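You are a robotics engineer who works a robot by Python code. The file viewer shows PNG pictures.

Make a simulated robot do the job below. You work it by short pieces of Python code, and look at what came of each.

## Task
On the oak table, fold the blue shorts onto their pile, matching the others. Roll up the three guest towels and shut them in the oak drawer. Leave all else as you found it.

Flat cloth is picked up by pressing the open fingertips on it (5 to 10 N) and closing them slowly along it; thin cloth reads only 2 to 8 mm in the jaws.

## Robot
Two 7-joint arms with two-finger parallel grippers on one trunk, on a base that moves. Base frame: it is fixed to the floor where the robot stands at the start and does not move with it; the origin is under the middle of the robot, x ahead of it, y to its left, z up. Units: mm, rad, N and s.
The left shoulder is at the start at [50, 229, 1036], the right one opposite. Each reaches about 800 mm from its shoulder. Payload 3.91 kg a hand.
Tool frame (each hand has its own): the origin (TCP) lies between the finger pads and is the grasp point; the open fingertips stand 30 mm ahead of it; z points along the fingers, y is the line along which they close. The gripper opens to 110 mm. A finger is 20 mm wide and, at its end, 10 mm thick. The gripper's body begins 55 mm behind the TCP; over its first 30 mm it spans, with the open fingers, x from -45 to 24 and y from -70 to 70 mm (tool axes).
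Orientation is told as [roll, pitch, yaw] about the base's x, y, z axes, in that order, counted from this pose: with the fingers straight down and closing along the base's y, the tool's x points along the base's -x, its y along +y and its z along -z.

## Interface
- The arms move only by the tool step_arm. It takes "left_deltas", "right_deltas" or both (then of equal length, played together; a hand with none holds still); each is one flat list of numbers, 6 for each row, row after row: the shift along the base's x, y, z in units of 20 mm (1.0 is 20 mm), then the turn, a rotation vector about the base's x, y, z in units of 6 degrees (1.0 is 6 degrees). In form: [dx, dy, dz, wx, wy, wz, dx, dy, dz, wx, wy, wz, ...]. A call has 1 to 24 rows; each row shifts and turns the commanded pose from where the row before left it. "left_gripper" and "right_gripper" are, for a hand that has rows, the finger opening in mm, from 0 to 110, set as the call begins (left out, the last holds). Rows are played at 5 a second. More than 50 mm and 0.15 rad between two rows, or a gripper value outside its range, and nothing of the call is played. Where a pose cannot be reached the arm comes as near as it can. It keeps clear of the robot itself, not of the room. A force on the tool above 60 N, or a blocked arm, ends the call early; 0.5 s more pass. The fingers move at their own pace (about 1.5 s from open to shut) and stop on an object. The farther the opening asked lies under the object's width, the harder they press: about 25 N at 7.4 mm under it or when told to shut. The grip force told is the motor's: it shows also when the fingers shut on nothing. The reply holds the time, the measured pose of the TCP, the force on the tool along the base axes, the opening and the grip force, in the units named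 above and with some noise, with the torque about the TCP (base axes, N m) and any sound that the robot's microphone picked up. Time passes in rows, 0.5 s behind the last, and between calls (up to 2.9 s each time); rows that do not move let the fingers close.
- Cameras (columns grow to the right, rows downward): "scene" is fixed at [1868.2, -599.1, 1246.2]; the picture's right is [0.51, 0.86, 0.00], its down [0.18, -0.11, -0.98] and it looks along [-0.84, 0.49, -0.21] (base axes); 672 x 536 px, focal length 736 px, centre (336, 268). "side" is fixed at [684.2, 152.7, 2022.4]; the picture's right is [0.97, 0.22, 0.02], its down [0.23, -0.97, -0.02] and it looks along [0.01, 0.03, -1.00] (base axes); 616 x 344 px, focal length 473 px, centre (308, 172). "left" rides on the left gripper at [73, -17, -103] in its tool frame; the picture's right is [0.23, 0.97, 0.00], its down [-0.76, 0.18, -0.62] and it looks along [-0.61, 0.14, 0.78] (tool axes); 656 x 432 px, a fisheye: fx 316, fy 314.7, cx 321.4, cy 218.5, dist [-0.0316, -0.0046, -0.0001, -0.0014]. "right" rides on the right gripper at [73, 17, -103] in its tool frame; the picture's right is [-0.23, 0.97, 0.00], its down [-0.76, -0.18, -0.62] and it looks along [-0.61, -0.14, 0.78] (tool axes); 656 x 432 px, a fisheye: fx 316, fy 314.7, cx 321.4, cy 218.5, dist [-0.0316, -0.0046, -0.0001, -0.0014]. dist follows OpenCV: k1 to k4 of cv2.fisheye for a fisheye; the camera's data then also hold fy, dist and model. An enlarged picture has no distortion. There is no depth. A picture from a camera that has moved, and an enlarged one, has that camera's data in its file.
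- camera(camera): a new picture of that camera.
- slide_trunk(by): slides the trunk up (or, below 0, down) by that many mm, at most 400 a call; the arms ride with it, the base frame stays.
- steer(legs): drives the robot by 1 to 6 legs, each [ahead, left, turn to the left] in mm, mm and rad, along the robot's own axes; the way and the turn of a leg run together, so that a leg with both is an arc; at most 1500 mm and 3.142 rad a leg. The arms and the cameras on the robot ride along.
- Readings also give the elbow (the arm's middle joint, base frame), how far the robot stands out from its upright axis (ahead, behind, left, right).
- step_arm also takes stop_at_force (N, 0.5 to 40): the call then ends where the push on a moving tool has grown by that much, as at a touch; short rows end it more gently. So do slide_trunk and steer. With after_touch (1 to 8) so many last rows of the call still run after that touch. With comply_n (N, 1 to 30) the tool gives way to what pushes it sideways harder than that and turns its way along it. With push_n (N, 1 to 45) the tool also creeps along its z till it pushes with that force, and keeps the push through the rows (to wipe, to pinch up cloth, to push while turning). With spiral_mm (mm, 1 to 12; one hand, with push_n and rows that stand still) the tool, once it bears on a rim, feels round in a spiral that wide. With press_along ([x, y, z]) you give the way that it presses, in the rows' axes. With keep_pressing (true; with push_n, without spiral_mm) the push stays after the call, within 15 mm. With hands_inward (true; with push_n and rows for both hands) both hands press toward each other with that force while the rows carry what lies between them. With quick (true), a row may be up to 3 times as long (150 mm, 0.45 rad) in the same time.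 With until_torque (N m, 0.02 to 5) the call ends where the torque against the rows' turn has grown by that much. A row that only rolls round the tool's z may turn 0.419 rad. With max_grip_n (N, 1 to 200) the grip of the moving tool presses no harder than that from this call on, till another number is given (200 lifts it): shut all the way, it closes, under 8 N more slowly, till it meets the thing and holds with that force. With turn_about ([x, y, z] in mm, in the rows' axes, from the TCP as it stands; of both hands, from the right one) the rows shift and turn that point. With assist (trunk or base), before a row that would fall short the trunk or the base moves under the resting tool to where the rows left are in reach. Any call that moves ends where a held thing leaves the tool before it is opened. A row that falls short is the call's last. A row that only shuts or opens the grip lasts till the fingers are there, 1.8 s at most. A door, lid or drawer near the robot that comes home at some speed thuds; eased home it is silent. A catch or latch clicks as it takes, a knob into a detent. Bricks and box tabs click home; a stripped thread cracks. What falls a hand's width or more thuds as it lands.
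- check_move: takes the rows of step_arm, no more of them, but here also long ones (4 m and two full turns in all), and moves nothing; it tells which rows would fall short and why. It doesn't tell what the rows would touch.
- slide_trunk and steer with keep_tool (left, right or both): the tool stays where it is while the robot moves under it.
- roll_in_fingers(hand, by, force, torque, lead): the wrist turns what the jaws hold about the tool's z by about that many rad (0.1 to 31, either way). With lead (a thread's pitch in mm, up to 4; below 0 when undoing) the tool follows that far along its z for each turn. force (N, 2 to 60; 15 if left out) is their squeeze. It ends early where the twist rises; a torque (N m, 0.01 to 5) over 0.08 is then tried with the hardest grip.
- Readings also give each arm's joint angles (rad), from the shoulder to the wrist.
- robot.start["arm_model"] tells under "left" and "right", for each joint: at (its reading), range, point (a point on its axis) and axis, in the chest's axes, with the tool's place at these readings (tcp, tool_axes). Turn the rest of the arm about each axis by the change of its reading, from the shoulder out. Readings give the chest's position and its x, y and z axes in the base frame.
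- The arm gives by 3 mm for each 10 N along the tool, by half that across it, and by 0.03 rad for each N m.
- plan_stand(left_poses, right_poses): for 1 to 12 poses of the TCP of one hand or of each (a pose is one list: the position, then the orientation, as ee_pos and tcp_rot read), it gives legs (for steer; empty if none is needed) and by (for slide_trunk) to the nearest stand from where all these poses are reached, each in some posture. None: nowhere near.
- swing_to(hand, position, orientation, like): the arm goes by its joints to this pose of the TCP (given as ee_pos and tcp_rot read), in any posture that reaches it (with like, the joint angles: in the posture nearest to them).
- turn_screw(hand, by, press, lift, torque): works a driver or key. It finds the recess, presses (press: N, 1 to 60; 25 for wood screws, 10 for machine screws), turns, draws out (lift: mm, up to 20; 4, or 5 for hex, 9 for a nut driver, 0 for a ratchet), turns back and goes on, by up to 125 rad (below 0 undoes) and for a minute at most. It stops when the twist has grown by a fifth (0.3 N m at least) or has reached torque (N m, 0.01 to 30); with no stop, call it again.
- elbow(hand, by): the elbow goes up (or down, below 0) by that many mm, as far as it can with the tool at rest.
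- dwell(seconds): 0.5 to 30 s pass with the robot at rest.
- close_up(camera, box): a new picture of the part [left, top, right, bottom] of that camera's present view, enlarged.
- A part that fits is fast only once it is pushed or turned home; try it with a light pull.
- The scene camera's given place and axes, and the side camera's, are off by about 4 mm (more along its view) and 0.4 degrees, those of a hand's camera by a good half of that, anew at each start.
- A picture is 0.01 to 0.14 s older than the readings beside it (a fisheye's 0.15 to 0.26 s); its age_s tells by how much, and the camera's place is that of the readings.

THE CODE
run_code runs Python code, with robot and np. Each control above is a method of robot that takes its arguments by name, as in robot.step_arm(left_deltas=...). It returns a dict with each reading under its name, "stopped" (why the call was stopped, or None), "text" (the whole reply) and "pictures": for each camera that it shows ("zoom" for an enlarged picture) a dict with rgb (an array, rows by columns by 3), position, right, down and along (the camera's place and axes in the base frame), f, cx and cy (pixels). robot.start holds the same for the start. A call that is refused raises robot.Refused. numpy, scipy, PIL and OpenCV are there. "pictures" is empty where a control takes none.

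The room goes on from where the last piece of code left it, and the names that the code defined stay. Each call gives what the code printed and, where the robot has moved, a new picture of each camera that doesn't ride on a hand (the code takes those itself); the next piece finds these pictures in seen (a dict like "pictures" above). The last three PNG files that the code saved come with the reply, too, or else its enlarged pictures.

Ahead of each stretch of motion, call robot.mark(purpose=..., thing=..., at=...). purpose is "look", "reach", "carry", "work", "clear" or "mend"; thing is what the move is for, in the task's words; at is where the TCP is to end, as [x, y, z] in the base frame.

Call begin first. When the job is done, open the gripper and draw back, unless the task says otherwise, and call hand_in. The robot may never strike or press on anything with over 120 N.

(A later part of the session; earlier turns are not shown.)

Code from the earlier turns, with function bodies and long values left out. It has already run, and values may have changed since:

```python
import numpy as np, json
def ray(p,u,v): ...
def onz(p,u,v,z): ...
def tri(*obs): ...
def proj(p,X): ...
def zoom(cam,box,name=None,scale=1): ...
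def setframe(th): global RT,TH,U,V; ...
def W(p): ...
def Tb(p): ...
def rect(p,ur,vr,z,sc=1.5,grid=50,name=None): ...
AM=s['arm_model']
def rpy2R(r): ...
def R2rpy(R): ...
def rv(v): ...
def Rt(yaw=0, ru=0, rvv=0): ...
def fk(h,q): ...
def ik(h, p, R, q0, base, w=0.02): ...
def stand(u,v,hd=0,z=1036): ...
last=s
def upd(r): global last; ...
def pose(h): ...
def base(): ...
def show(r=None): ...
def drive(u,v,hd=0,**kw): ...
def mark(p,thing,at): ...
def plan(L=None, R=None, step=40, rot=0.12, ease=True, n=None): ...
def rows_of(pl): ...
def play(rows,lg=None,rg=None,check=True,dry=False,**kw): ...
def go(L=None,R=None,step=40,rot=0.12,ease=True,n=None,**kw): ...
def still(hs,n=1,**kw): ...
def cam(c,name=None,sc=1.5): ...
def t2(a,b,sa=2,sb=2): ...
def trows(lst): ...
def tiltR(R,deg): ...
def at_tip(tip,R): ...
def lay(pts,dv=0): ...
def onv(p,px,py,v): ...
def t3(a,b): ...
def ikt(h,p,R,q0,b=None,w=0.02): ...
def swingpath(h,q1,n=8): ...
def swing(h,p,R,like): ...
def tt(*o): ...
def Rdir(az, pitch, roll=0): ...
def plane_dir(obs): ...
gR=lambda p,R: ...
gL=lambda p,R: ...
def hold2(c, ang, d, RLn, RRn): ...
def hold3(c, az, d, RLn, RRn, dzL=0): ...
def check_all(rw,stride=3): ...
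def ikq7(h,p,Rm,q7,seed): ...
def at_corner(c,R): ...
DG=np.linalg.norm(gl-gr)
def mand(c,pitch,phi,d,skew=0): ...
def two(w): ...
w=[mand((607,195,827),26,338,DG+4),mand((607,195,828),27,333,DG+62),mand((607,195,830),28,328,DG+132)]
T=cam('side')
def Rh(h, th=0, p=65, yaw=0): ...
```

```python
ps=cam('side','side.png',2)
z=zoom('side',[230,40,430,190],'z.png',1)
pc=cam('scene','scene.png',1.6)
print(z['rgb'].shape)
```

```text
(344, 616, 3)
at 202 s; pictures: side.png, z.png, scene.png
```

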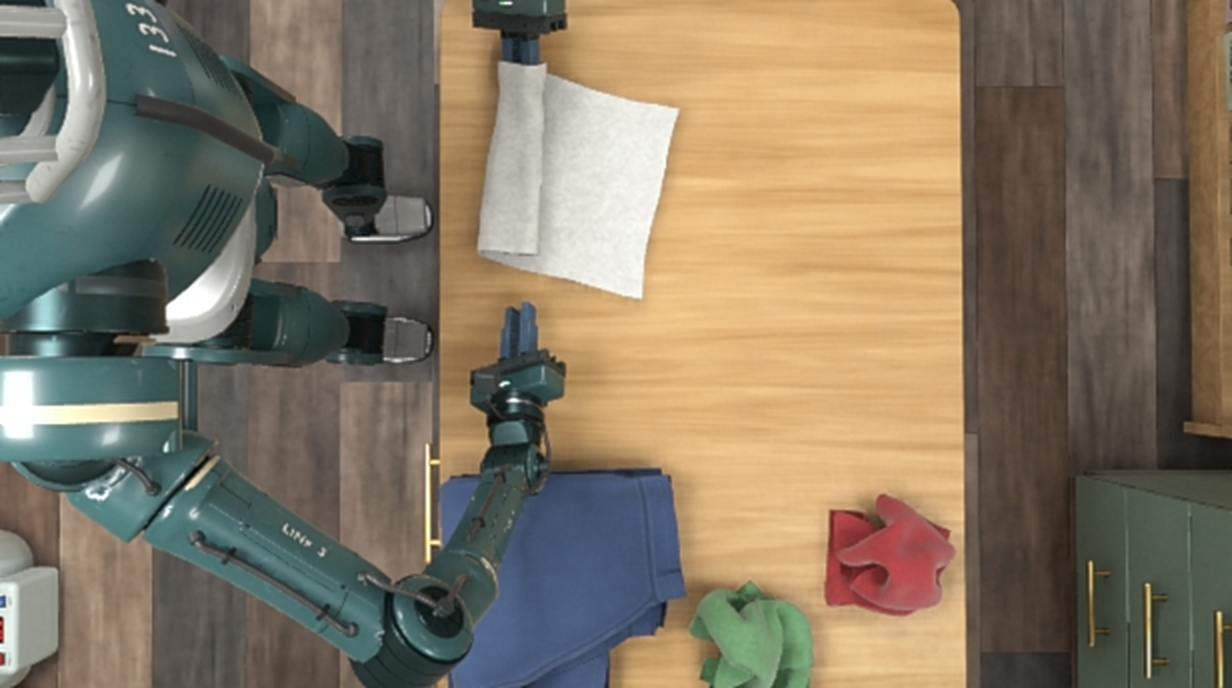

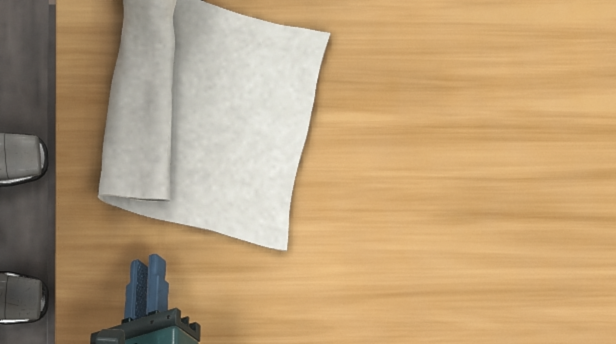

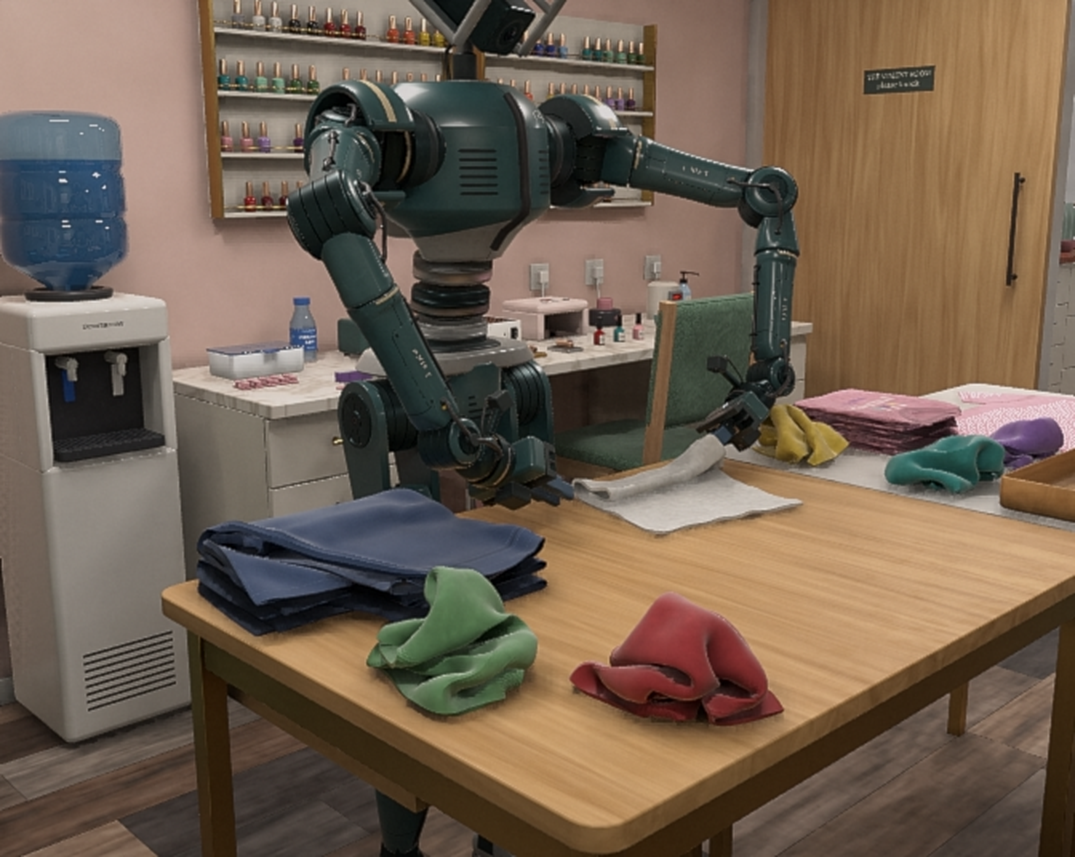

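```python
am=robot.start['arm_model']
for h in('left','right'):
    js=am[h]['joints'] if isinstance(am[h],dict) and 'joints' in am[h] else am[h]
    try: print(h,[np.round(j['range'],2).tolist() for j in js])
    except Exception as e: print(am[h])
print(base())
print(list(last.keys()))
```

```text
{'at': [1.59087, 1.37829, -1.11684, 1.96227, 1.76837, -2.00573, 0.62099], 'range': [[-1.15192, 2.96706], [-0.40143, 2.56563], [-2.56563, 2.56563], [0.03491, 2.51327], [-2.86234, 2.86234], [-2.00713, 2.00713], [-3.00197, 3.00197]], 'point': [[50.0, 164.6, 0.0], [50.0, 229.0, 0.0], [67.8, 320.3, 0.4], [126.8, 529.8, 10.3], [207.4, 495.5, 54.2], [357.2, 386.6, 139.9], [357.1, 386.6, 84.9]], 'axis': [[0.0, -1.0, 0.0], [-0.02, 0.0, 0.9998], [-0.1913, -0.9815, -0.0038], [0.4483, -0.0839, -0.8899], [-0.7341, 0.5335, -0.4201], [-0.5881, -0.8088, 0.0005], [0.0014, -0.0004, 1.0]], 'slides': [False, False, False, False, False, False, False], 'tcp': [356.9, 386.7, -50.1], 'tool_axes': [[-1.0, 0.0076, 0.0014], [0.0076, 1.0, 0.0004], [-0.0014, 0.0004, -1.0]]}
{'at': [1.66941, 0.18274, -1.22836, 1.33989, -1.55526, 1.94779, -1.97013], 'range': [[-1.15192, 2.96706], [-0.40143, 2.56563], [-2.56563, 2.56563], [0.03491, 2.51327], [-2.86234, 2.86234], [-2.00713, 2.00713], [-3.00197, 3.00197]], 'point': [[50.0, -164.6, 0.0], [50.0, -229.0, 0.0], [141.0, -245.9, 9.0], [356.1, -266.8, 37.1], [408.9, -192.0, 72.3], [481.8, -16.5, 146.5], [481.7, -16.7, 91.5]], 'axis': [[0.0, -1.0, 0.0], [0.0985, 0.0, -0.9951], [0.9786, -0.1816, 0.0969], [-0.1535, -0.3301, 0.9314], [0.3576, 0.8601, 0.3638], [-0.9235, 0.3837, 0.0005], [-0.0022, -0.004, -1.0]], 'slides': [False, False, False, False, False, False, False], 'tcp': [481.4, -17.3, -43.5], 'tool_axes': [[-1.0, -0.0056, 0.0023], [-0.0056, 1.0, -0.004], [-0.0022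, -0.004, -1.0]]}
(210.1, 227.6, 0.236, 1281.0)
['stopped', 'text', 'clock', 'left_ee_pos', 'left_tcp_rot', 'left_wrist_force', 'left_torque', 'left_grip_width', 'left_grip_force', 'left_joint angles', 'left_elbow', 'right_ee_pos', 'right_tcp_rot', 'right_wrist_force', 'right_torque', 'right_grip_width', 'right_grip_force', 'right_joint angles', 'right_elbow', "left joints allow a turn about the tool's z of", "right joints allow a turn about the tool's z of", 'trunk travel left (down, up)', 'robot x, y, heading', 'stands out', 'chest position', 'chest axes', 'stops so far', 'pictures']
at 202 s; pictures: none, as the robot has not moved
```

```python
rng=np.random.default_rng(0)
def sols(h,p,R,b=None,n=14):
    rg=np.array(AM[h]['range']);out=[]
    for i in range(n):
        q0=np.array([1.2,0.7,-1.6,1.3,0,0,0])+rng.uniform(-1,1,7)*np.array([.5,.5,.8,.5,2.5,1.8,2.8])
        q,e1,e2,el=ikt(h,p,R,q0,b,w=0.003)
        if e1<2 and e2<0.02: out.append((q,el))
    return out
qs=np.array([1.2,0.8,-1.8,1.3,-1.3,1.3,-2.0])
for cz in(1281,1200):
  b=(210.1,227.6,0.236,cz)
  for p in (65,50):
    print('chest',cz,'pitch',p)
    for th in(35,20,0,-30,-45):
        s=''
        for u in(620,700,780,860):
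            P,Rm=at_corner([u,174-65,803],Rh('right',th,p))
            q,e1,e2,el=ikt('right',P,Rm,qs,b,w=0.01)
            s+=' | '+(('%s'%np.round(q,1)).replace('  ',' ') if e1<3 and e2<0.03 else 'X e=%.0f %.2f'%(e1,e2)).ljust(36)
        print('%4d'%th,s)
```

```text
chest 1281 pitch 65
  35  | [ 1.1 0.4 -1.8 1.1 -1.  1.2 -1. ]    | [ 1.  0.1 -1.7 0.5 -1.  1.4 -1.2]    | X e=31 0.15                          | X e=70 0.32                         
  20  | [ 1.1 0.5 -1.8 1.4 -1.3 0.9 -0.8]    | [ 1.1 0.4 -1.8 1. -1.1 1.1 -1. ]     | X e=4 0.02                           | X e=43 0.19                         
   0  | [ 0.8 0.7 -1.5 1.7 -2.  0.9 -0.5]    | [ 1.  0.5 -1.7 1.4 -1.7 0.8 -0.7]    | [ 1.1 0.4 -1.8 1. -1.3 0.8 -1.1]     | X e=6 0.03                          
 -30  | [-0.1 0.4 -0.6 1.9 -2.9 0.9 -1. ]    | [ 0.4 0.6 -1.  1.7 -2.7 0.8 -0.7]    | [ 0.6 0.5 -1.2 1.4 -2.5 0.7 -0.8]    | [ 0.9 0.4 -1.5 1.1 -2.  0.5 -0.9]   
 -45  | [ 0.8 0.7 -2.  1.9 -0.5 -0.9 -2.6]   | [ 1.  0.6 -2.1 1.7 -0.3 -0.7 -2.5]   | [ 0.2 0.3 -0.7 1.5 -2.8 0.6 -1.1]    | [ 0.5 0.3 -0.9 1.2 -2.6 0.5 -1.1]   
chest 1281 pitch 50
  35  | [ 1.  0.5 -1.7 1.2 -0.9 1.1 -1.1]    | [ 1.  0.2 -1.6 0.6 -0.9 1.4 -1.3]    | X e=28 0.13                          | X e=65 0.30                         
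  20  | [ 1.  0.6 -1.8 1.4 -1.  0.8 -1.1]    | [ 1.  0.5 -1.7 1. -1.  1. -1.3]      | X e=4 0.02                           | X e=42 0.19                         
   0  | [ 0.9 0.8 -1.7 1.7 -1.6 0.5 -0.9]    | [ 1.  0.6 -1.7 1.4 -1.2 0.6 -1.2]    | [ 1.  0.4 -1.6 0.9 -1.  0.8 -1.5]    | X e=11 0.05                         
 -30  | [ 0.1 0.7 -0.9 1.9 -2.4 0.5 -1.1]    | [ 0.4 0.7 -1.1 1.6 -2.2 0.5 -1.1]    | [ 0.9 0.6 -1.6 1.3 -1.6 0.2 -1.3]    | [ 0.9 0.4 -1.4 0.9 -1.1 0.4 -1.9]   
 -45  | [ 0.7 0.8 -1.9 1.8 -0.8 -0.5 -2.4]   | [ 0.9 0.7 -1.9 1.6 -0.8 -0.3 -2.2]   | [ 0.9 0.6 -1.8 1.4 -1. -0.1 -2. ]    | [ 0.7 0.4 -1.3 1. -1.1 0.3 -2.2]    
chest 1200 pitch 65
  35  | [ 1.2 0.5 -1.8 1.4 -1.  1.2 -0.8]    | [ 1.2 0.3 -1.7 0.9 -1.  1.4 -1. ]    | X e=14 0.06                          | X e=53 0.25                         
  20  | [ 1.3 0.6 -1.8 1.7 -1.3 1. -0.6]     | [ 1.3 0.5 -1.8 1.3 -1.1 1.1 -0.9]    | [ 1.3 0.2 -1.7 0.7 -1.1 1.3 -1.1]    | X e=26 0.12                         
   0  | [ 1.  0.7 -1.5 1.9 -1.9 1. -0.4]     | [ 1.2 0.6 -1.7 1.6 -1.7 0.9 -0.6]    | [ 1.3 0.5 -1.7 1.3 -1.4 0.9 -0.9]    | [ 1.3 0.2 -1.7 0.7 -1.2 1.1 -1.3]   
 -30  | [ 0.3 0.7 -1.1 2.2 -2.8 1. -0.4]     | [ 0.6 0.7 -1.1 2. -2.6 1. -0.5]      | [ 0.8 0.6 -1.2 1.7 -2.4 0.8 -0.6]    | [ 1.  0.5 -1.4 1.3 -2.1 0.7 -0.8]   
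 -45  | [-0.5 -0.4 -0.1 2.2 -2.9 1. -2.1]    | [-0.2 -0. -0.2 2. -2.9 1. -1.6]      | [ 0.4 0.5 -0.9 1.7 -2.8 0.8 -0.8]    | [ 0.7 0.4 -1.  1.4 -2.6 0.7 -0.9]   
chest 1200 pitch 50
  35  | [ 1.2 0.6 -1.8 1.4 -0.8 1. -1. ]     | [ 1.1 0.4 -1.7 1. -0.8 1.3 -1.1]     | X e=8 0.04                           | X e=47 0.22                         
  20  | [ 1.2 0.7 -1.8 1.7 -1.1 0.8 -0.9]    | [ 1.2 0.6 -1.7 1.3 -1.  1. -1.1]     | [ 1.2 0.3 -1.6 0.8 -0.9 1.2 -1.3]    | X e=23 0.11                         
   0  | [ 1.  0.9 -1.6 1.9 -1.7 0.7 -0.7]    | [ 1.2 0.7 -1.7 1.6 -1.3 0.7 -1. ]    | [ 1.2 0.5 -1.6 1.2 -1.1 0.8 -1.2]    | [ 1.2 0.2 -1.5 0.6 -1.  1.1 -1.5]   
 -30  | [ 0.2 0.8 -0.9 2.1 -2.5 0.7 -0.8]    | [ 0.5 0.8 -1.1 1.9 -2.2 0.6 -0.8]    | [ 0.9 0.7 -1.4 1.6 -1.9 0.5 -1. ]    | [ 1.1 0.5 -1.6 1.2 -1.3 0.4 -1.5]   
 -45  | [ 1.  0.9 -2.1 2.1 -0.6 -0.6 -2.5]   | [ 1.2 0.8 -2.1 1.9 -0.5 -0.5 -2.3]   | [ 0.5 0.6 -1.  1.6 -2.2 0.5 -1.2]    | [ 0.9 0.6 -1.4 1.3 -1.7 0.2 -1.4]
at 202 s; pictures: none, as the robot has not moved
```

```python
Rr=Rh('right',6,65,-11)
hov=at_corner([764,136,850],Rr)
w=[((622,40,885),Rdir(90,40,295)),((675,68,915),Rdir(88,54,185)),((735,100,908),Rdir(84,62,75)),hov]
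rw=rows_of(plan(R=w,step=40,rot=0.145));print(len(rw['right']),check_all(rw))
```

```text
40 (2, 'every row is in reach')
at 202 s; pictures: scene, side
```

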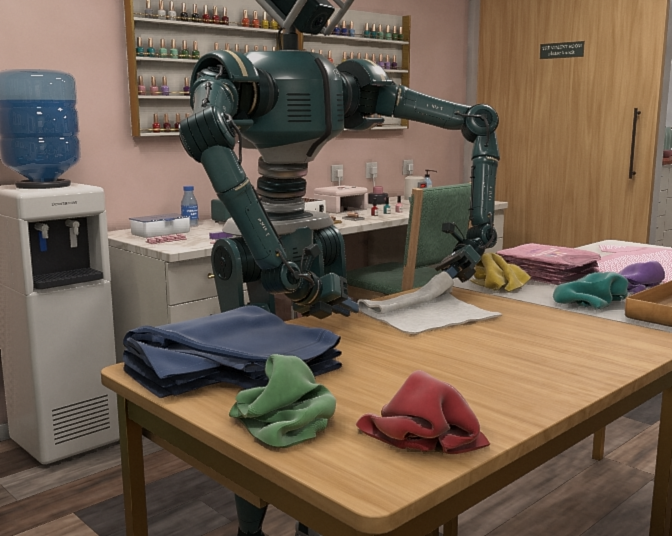

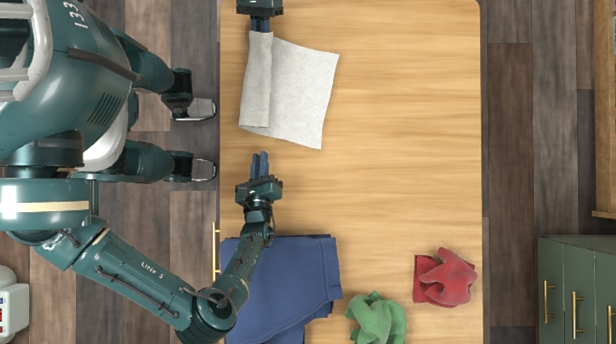

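```python
mark('mend','white guest towel',at_corner([764,136,800],Rr)[0])
play(rw,rg=42);show()
pr=cam('right','r.png')
rect(pr,(680,880),(30,360),801,2.5,20,'rr.png');
```

```text
L [607.5 354.1 837.9] z [ 0.01 -0.88 -0.47] y [-0.85  0.24 -0.46] F [ 0.5 -0.4 -0.1] w 12.9 g 0.0 q [ 1.33  0.75 -2.58  1.49  0.56  0.75  2.9 ]
R [767.  132.3 881.9] z [-0.01  0.43 -0.9 ] y [ 0.98 -0.18 -0.1 ] F [-1.2 -1.7 -0.2] w 42.3 g 0.1 q [ 1.32  0.37 -1.93  1.22 -1.23  0.76 -0.7 ]
base [256.2 174.1] 0.4 chest z 1277.8 t 210.9 stopped None
  >> right joints allow a turn about the tool's z of: [4.189, -2.269] | stops so far: 1
at 211 s; pictures: scene, side, r.png, rr.png
```

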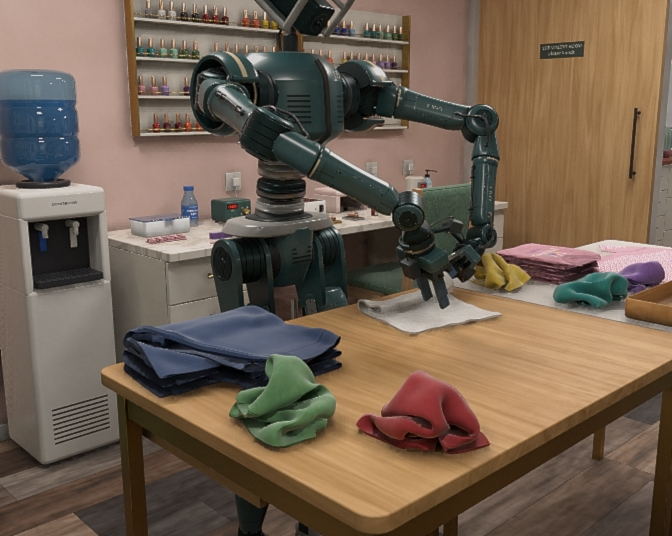

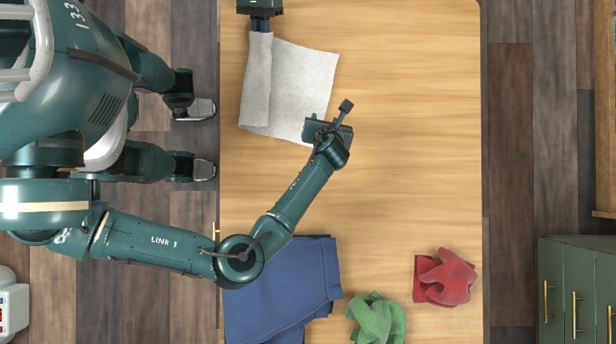

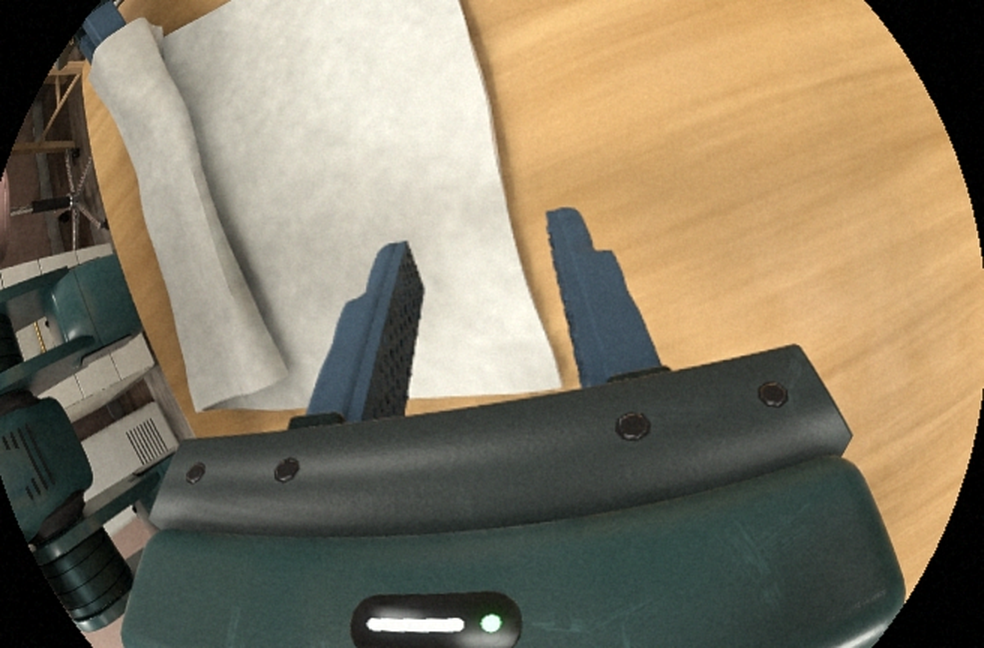

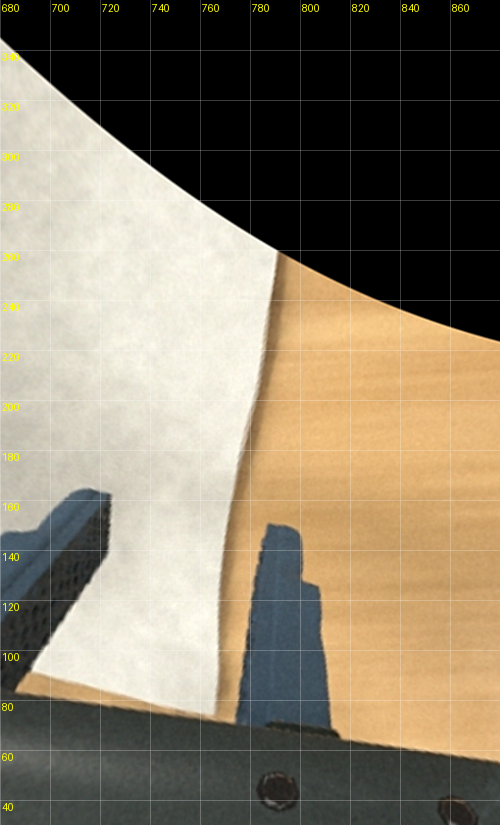

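```python
Rr=Rh('right',6,65,-9)
go(R=[at_corner([757,126,806],Rr)],step=20)
still(['right'],5,push_n=6,press_along=[0,0,-1]);show()
a=np.radians(-9);e=-np.array([np.cos(a),np.sin(a),0])
play({'right':trows([e*7,e*5,e*2,e*0,e*0,e*0])},rg=0,push_n=5,press_along=[0,0,-1],check=False);show()
pr=cam('right','r.png')
```

```text
L [606.8 354.5 838.5] z [ 0.01 -0.88 -0.47] y [-0.85  0.24 -0.46] F [ 0.9 -0.8  0.1] w 12.9 g 0.0 q [ 1.32  0.74 -2.57  1.48  0.56  0.75  2.9 ]
R [760.1 122.1 830.8] z [-0.02  0.43 -0.9 ] y [ 0.98 -0.16 -0.1 ] F [-4.  -3.3  6.9] w 41.9 g 0.0 q [ 1.21  0.33 -1.94  1.09 -1.21  0.71 -0.84]
base [256.2 174.1] 0.4 chest z 1280.8 t 213.6 stopped None
  >> right joints allow a turn about the tool's z of: [4.189, -2.094] | stops so far: 1
L [607.  354.4 838.4] z [ 0.01 -0.88 -0.47] y [-0.85  0.24 -0.46] F [ 0.6 -0.9  0. ] w 12.9 g 0.1 q [ 1.32  0.74 -2.57  1.48  0.56  0.75  2.9 ]
R [747.9 124.  831.5] z [-0.02  0.44 -0.9 ] y [ 0.98 -0.16 -0.1 ] F [-0.6 -2.3  5.6] w 3.7 g 24.6 q [ 1.22  0.35 -1.96  1.16 -1.23  0.68 -0.8 ]
base [256.2 174.1] 0.4 chest z 1280.8 t 215.1 stopped None
  >> right joints allow a turn about the tool's z of: [4.189, -2.269] | stops so far: 1
at 215 s; pictures: scene, side, r.png
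```

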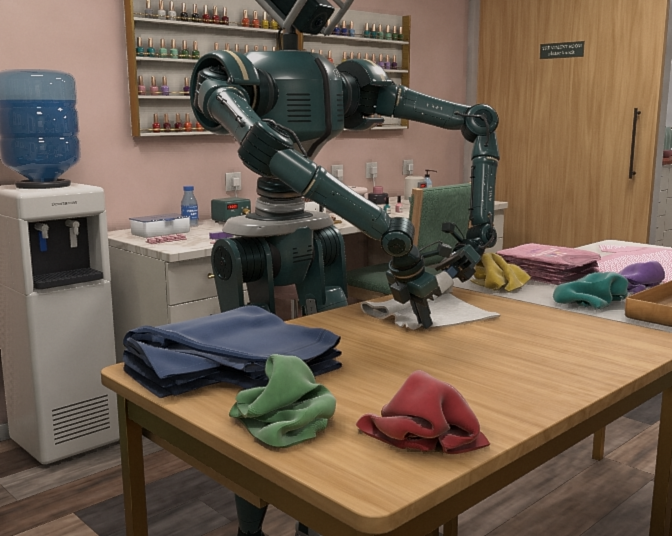

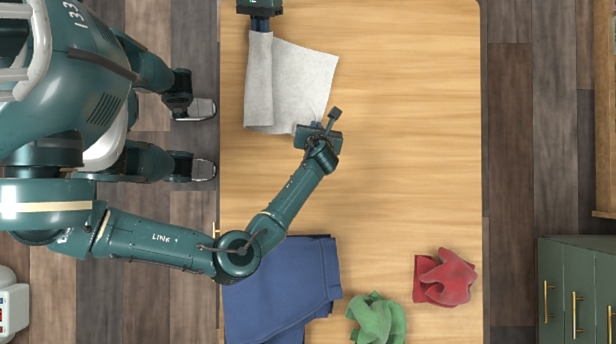

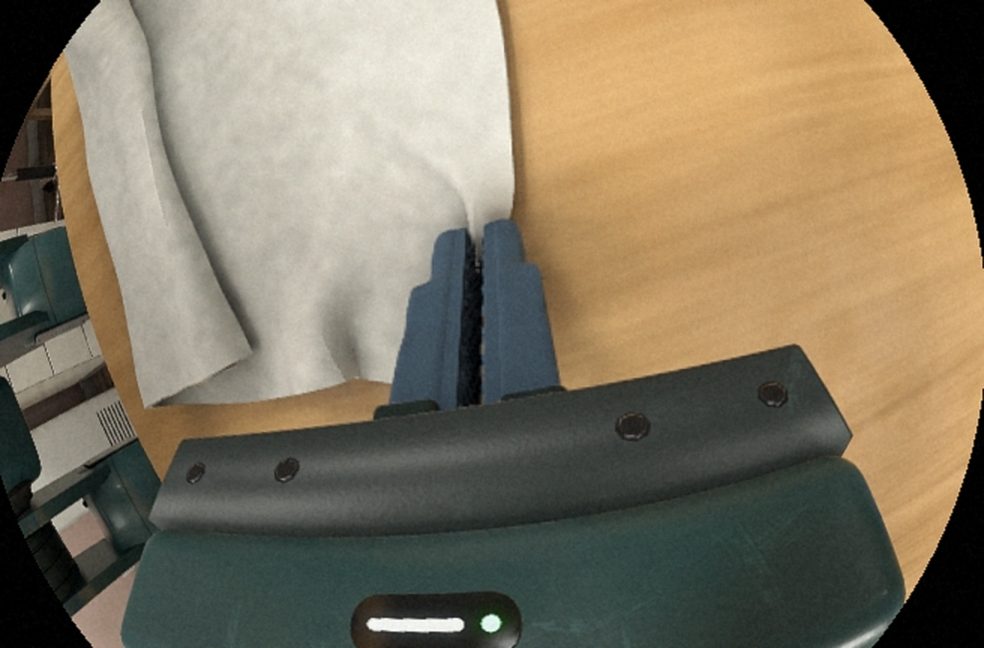

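```python
zoom('right',[230,70,410,250],'z1.png',1.5);zoom('scene',[340,260,520,360],'z2.png',1.5);zoom('left',[200,20,460,260],'z3.png',1.5);
```

```text
at 215 s; pictures: z1.png, z2.png, z3.png
```

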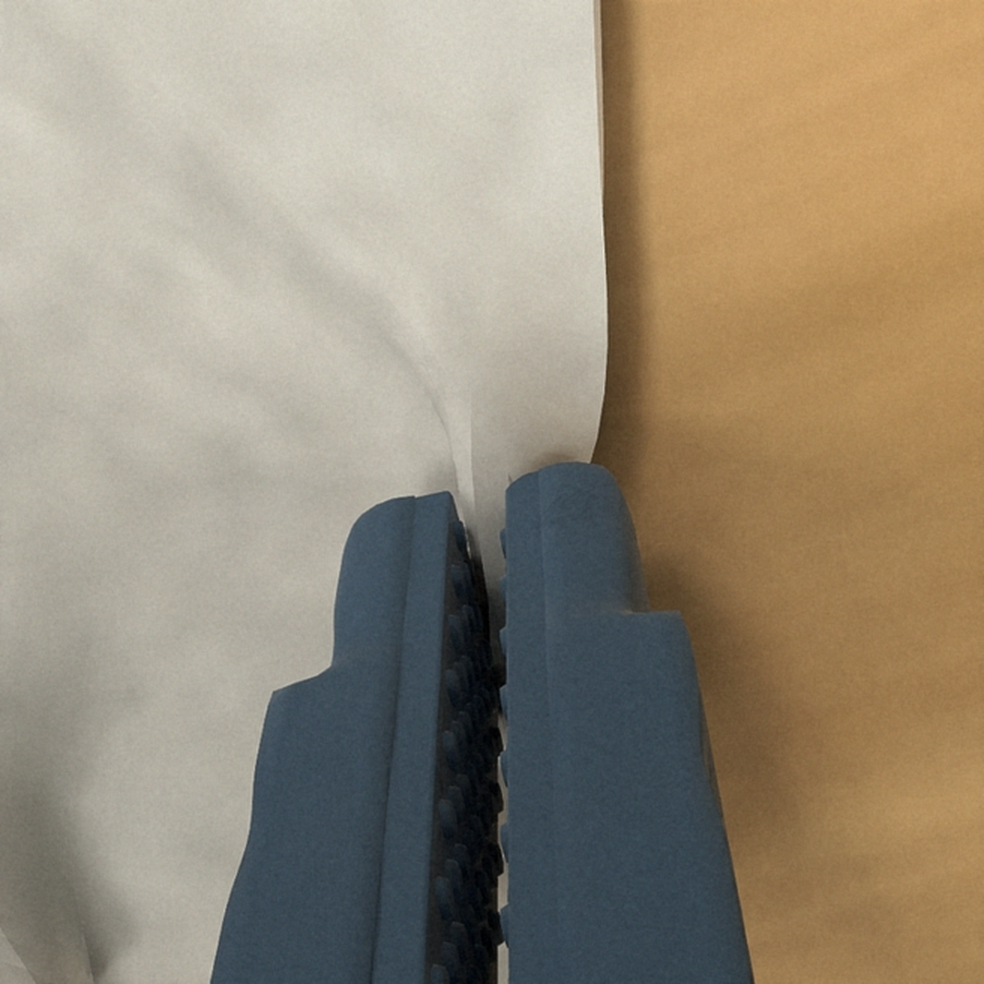

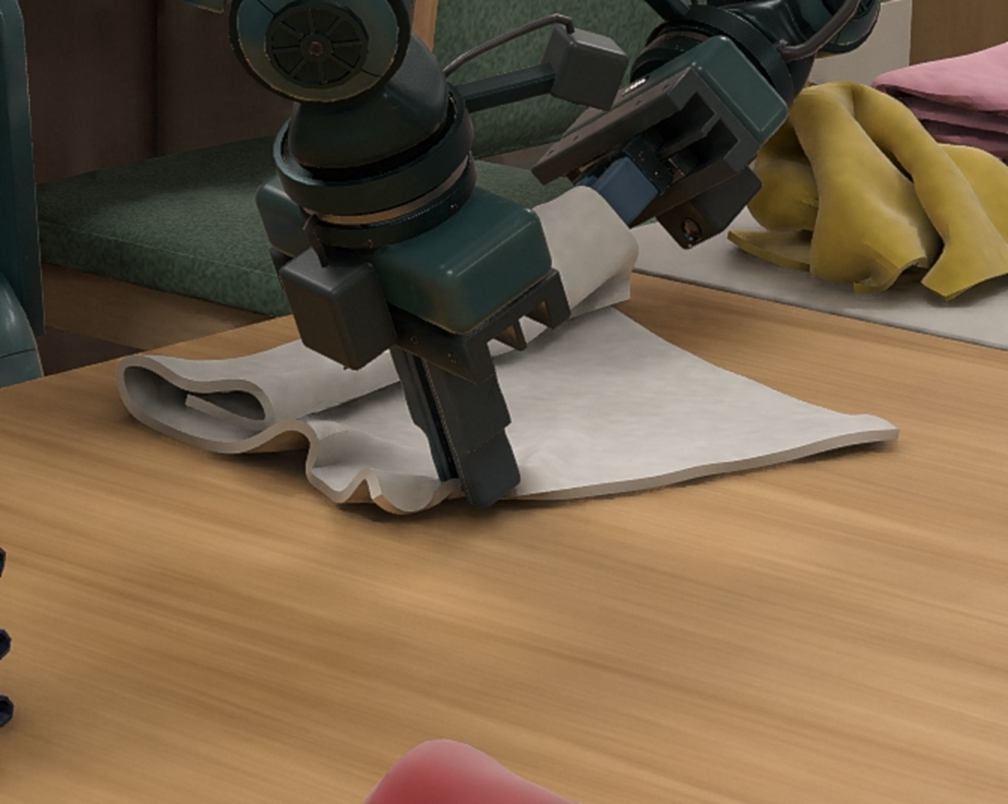

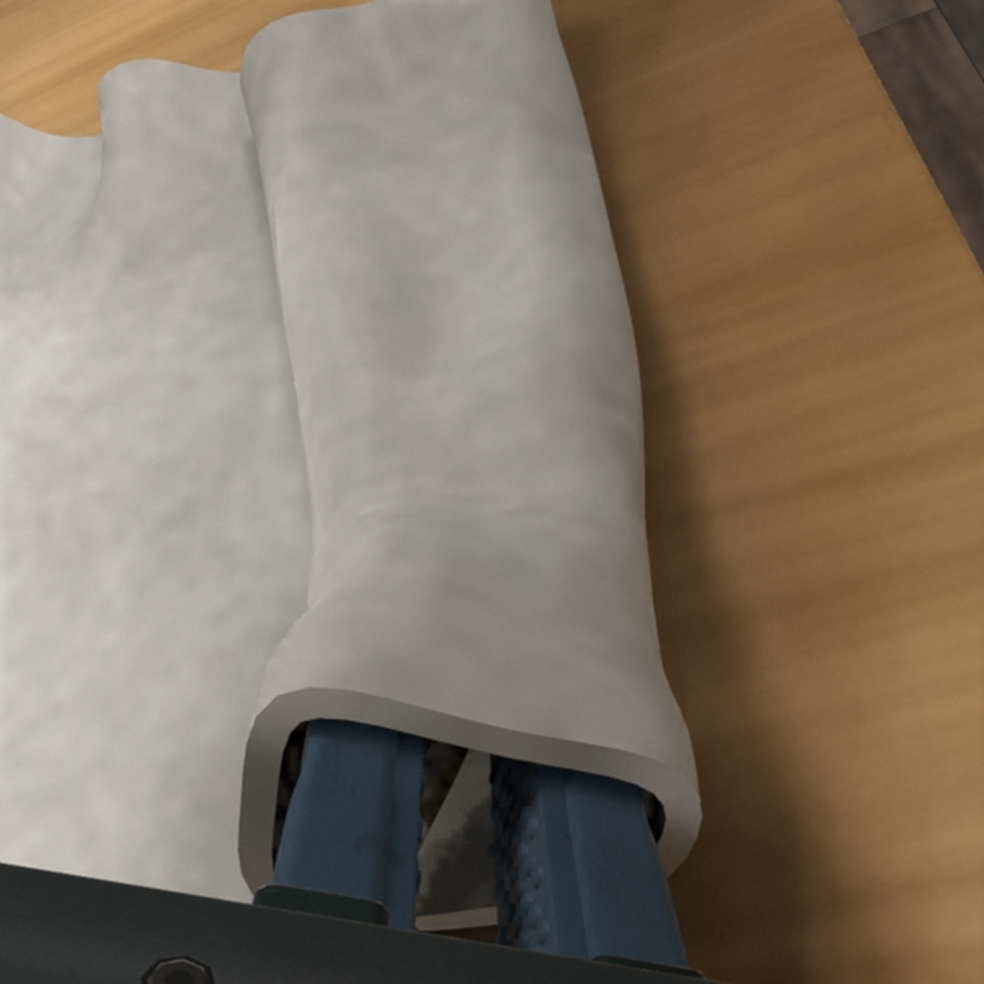

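```python
w=[((604,378,856),Rdir(-90,33,-305)),((603,408,886),Rdir(-90,40,-275)),((612,418,918),Rdir(-90,47,-235))]
rw=rows_of(plan(L=w,step=16,rot=0.14));print(len(rw['left']),check_all(rw))
mark('mend','white guest towel',w[-1][0])
play(rw,lg=8);show()
zoom('scene',[340,240,540,360],'z2.png',1.5);pl=cam('left','l.png')
```

```text
14 (1, 'every row is in reach')
L [611.9 418.3 917.8] z [ 0.01 -0.68 -0.74] y [ 0.57  0.6  -0.55] F [ 0.4 -0.1 -0.2] w 7.6 g 0.0 q [ 1.48  1.19 -2.24  1.83 -0.75  0.58  2.42]
R [747.6 124.4 831.5] z [-0.02  0.44 -0.9 ] y [ 0.98 -0.16 -0.1 ] F [-0.8 -2.2  5. ] w 3.7 g 25.2 q [ 1.22  0.35 -1.96  1.16 -1.23  0.68 -0.79]
base [256.2 174.1] 0.4 chest z 1280.8 t 218.4 stopped None
  >> left joints allow a turn about the tool's z of: [5.585, -0.698] | stops so far: 1
at 219 s; pictures: scene, side, z2.png, l.png
```

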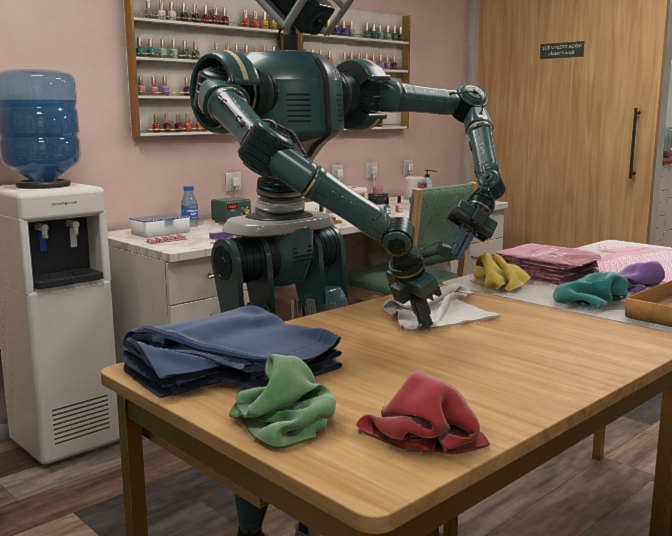

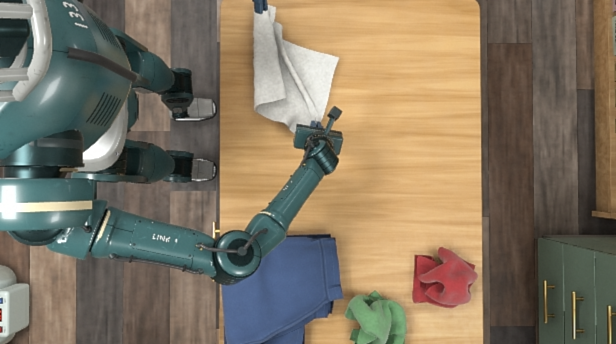

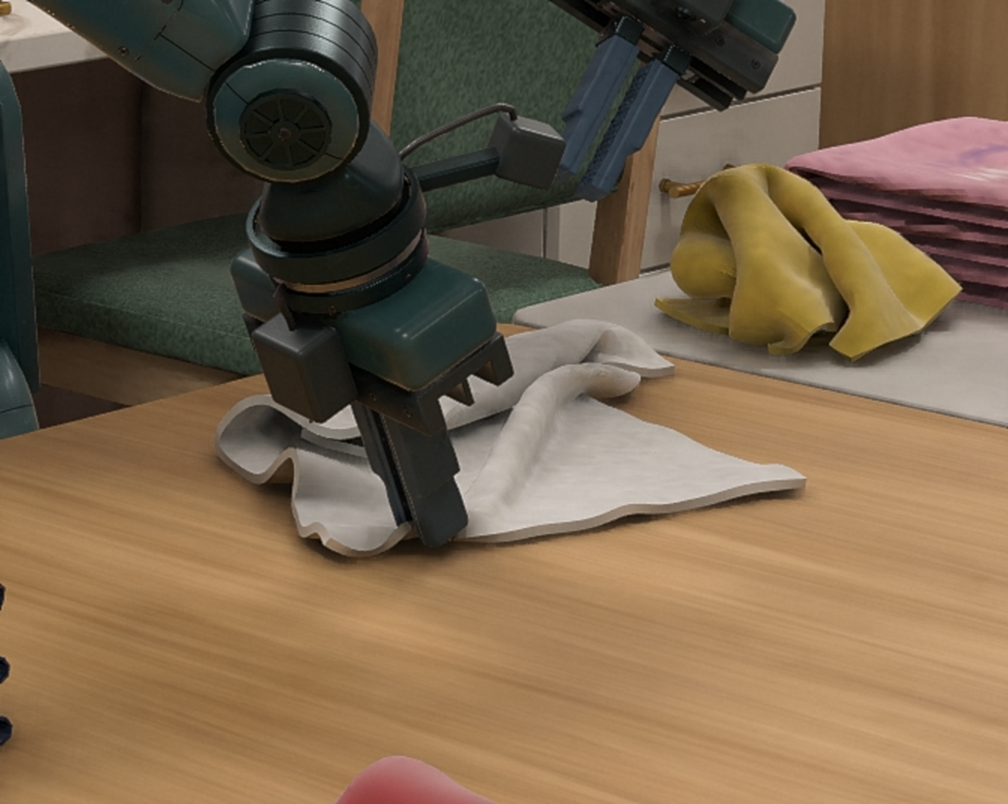

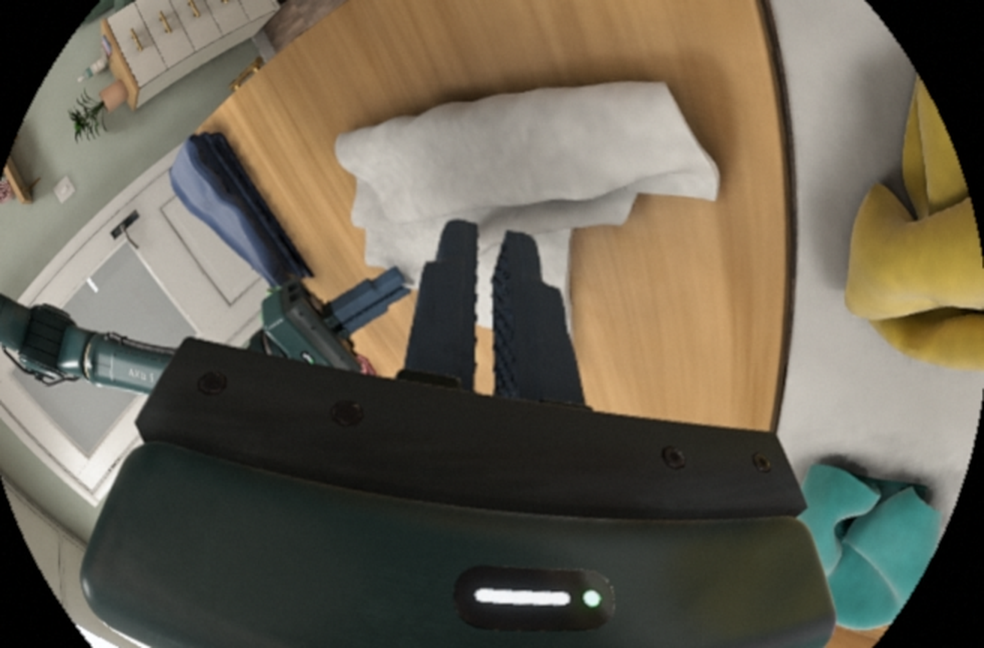

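```python
Rl=Rh('left',6,65,-16)
w=[((665,385,940),Rdir(-92,54,-160)),((750,325,925),Rdir(-98,62,-60)),at_corner([786,276,850],Rl)]
rw=rows_of(plan(L=w,step=40,rot=0.145));print(len(rw['left']),check_all(rw))
mark('mend','white guest towel',at_corner([786,276,800],Rl)[0])
play(rw,lg=42);show()
pl=cam('left','l.png')
rect(pl,(700,880),(100,360),802,2.5,20,'rr.png');
```

```text
31 (2, 'every row is in reach')
L [790.  277.8 881.9] z [-0.2  -0.38 -0.9 ] y [-0.96  0.28  0.1 ] F [0.3 0.2 0.1] w 41.6 g 0.0 q [ 1.2   0.31 -1.66  0.84 -1.23  1.19 -1.44]
R [747.6 124.3 831.6] z [-0.02  0.44 -0.9 ] y [ 0.98 -0.16 -0.1 ] F [-0.7 -1.5  4.7] w 3.7 g 25.4 q [ 1.22  0.35 -1.96  1.16 -1.23  0.68 -0.8 ]
base [256.2 174.1] 0.4 chest z 1281.3 t 225.8 stopped None
  >> left joints allow a turn about the tool's z of: [1.571, -4.538] | stops so far: 1
at 226 s; pictures: scene, side, l.png, rr.png
```

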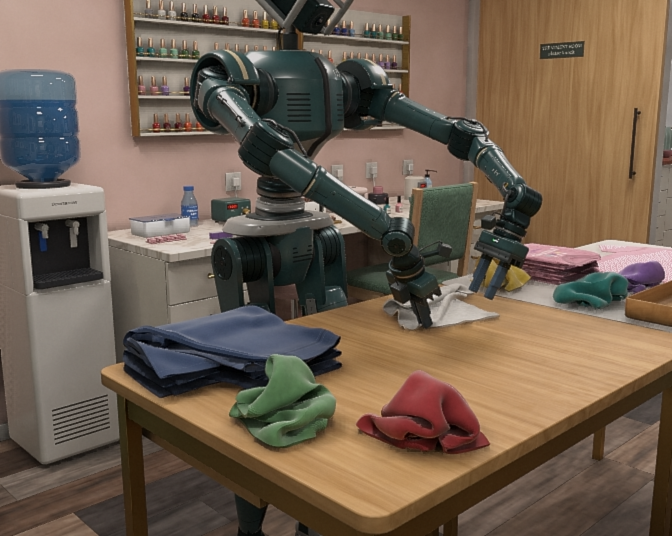

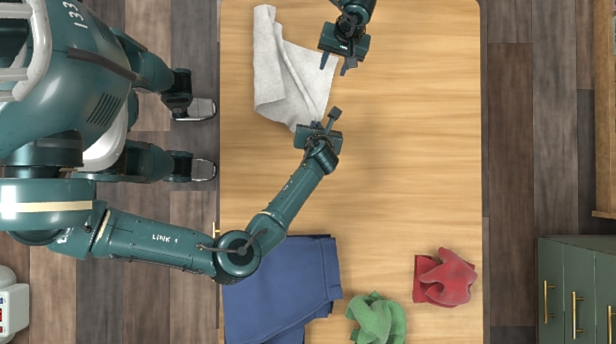

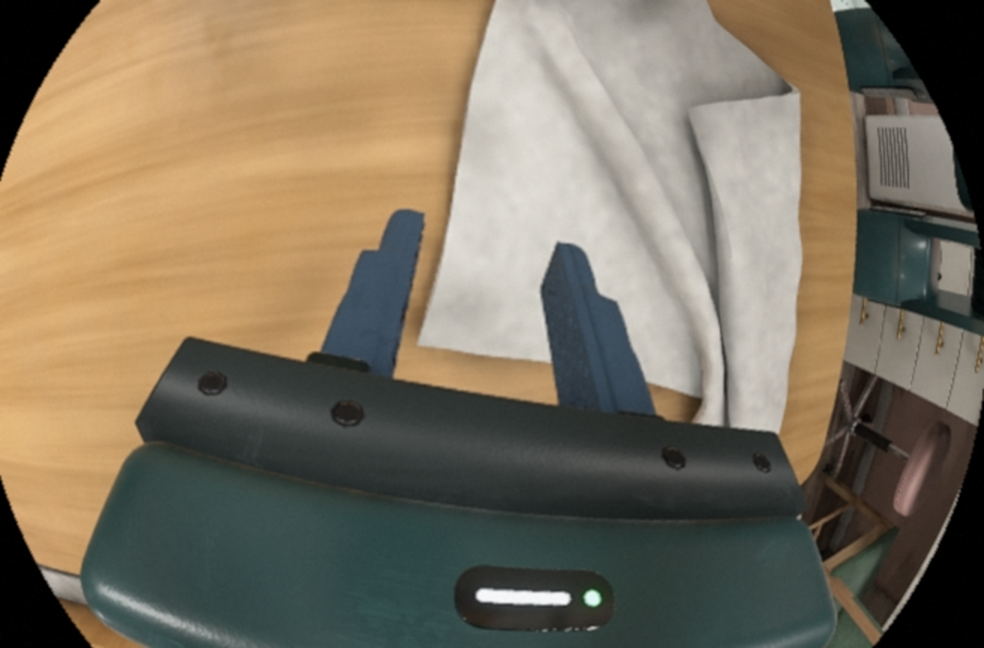

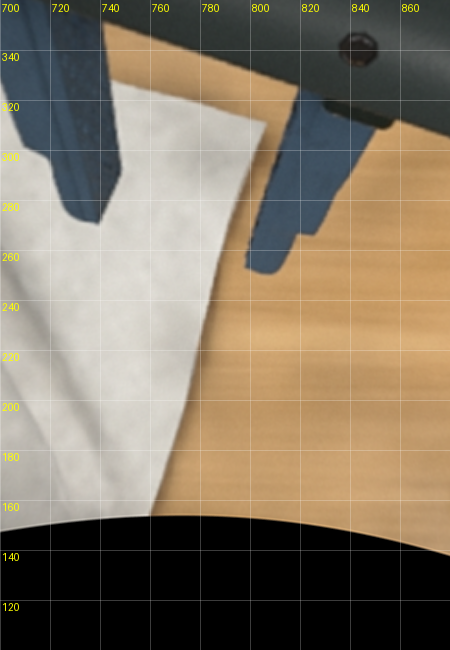

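```python
Rl=Rh('left',6,65,-15)
go(L=[at_corner([779,266,808],Rl)],step=20)
still(['left'],5,push_n=6,press_along=[0,0,-1])
a=np.radians(-15);e=-np.array([np.cos(a),np.sin(a),0])
play({'left':trows([e*7,e*5,e*2,e*0,e*0,e*0])},lg=0,push_n=5,press_along=[0,0,-1],check=False);show()
zoom('left',[230,70,430,250],'z1.png',1.2);zoom('scene',[360,250,540,350],'z2.png',1.5);
```

```text
L [770.8 272.2 832.7] z [-0.2  -0.39 -0.9 ] y [-0.96  0.25  0.1 ] F [ 1.5 -1.   5.3] w 4.4 g 24.8 q [ 1.1   0.29 -1.67  0.8  -1.25  1.1  -1.46]
R [747.3 124.2 831.5] z [-0.02  0.44 -0.9 ] y [ 0.98 -0.16 -0.1 ] F [-0.9 -1.6  5. ] w 3.7 g 25.0 q [ 1.22  0.35 -1.96  1.16 -1.23  0.68 -0.8 ]
base [256.3 174. ] 0.4 chest z 1281.5 t 229.6 stopped None
  >> left joints allow a turn about the tool's z of: [1.571, -4.538] | stops so far: 1
at 230 s; pictures: scene, side, z1.png, z2.png
```

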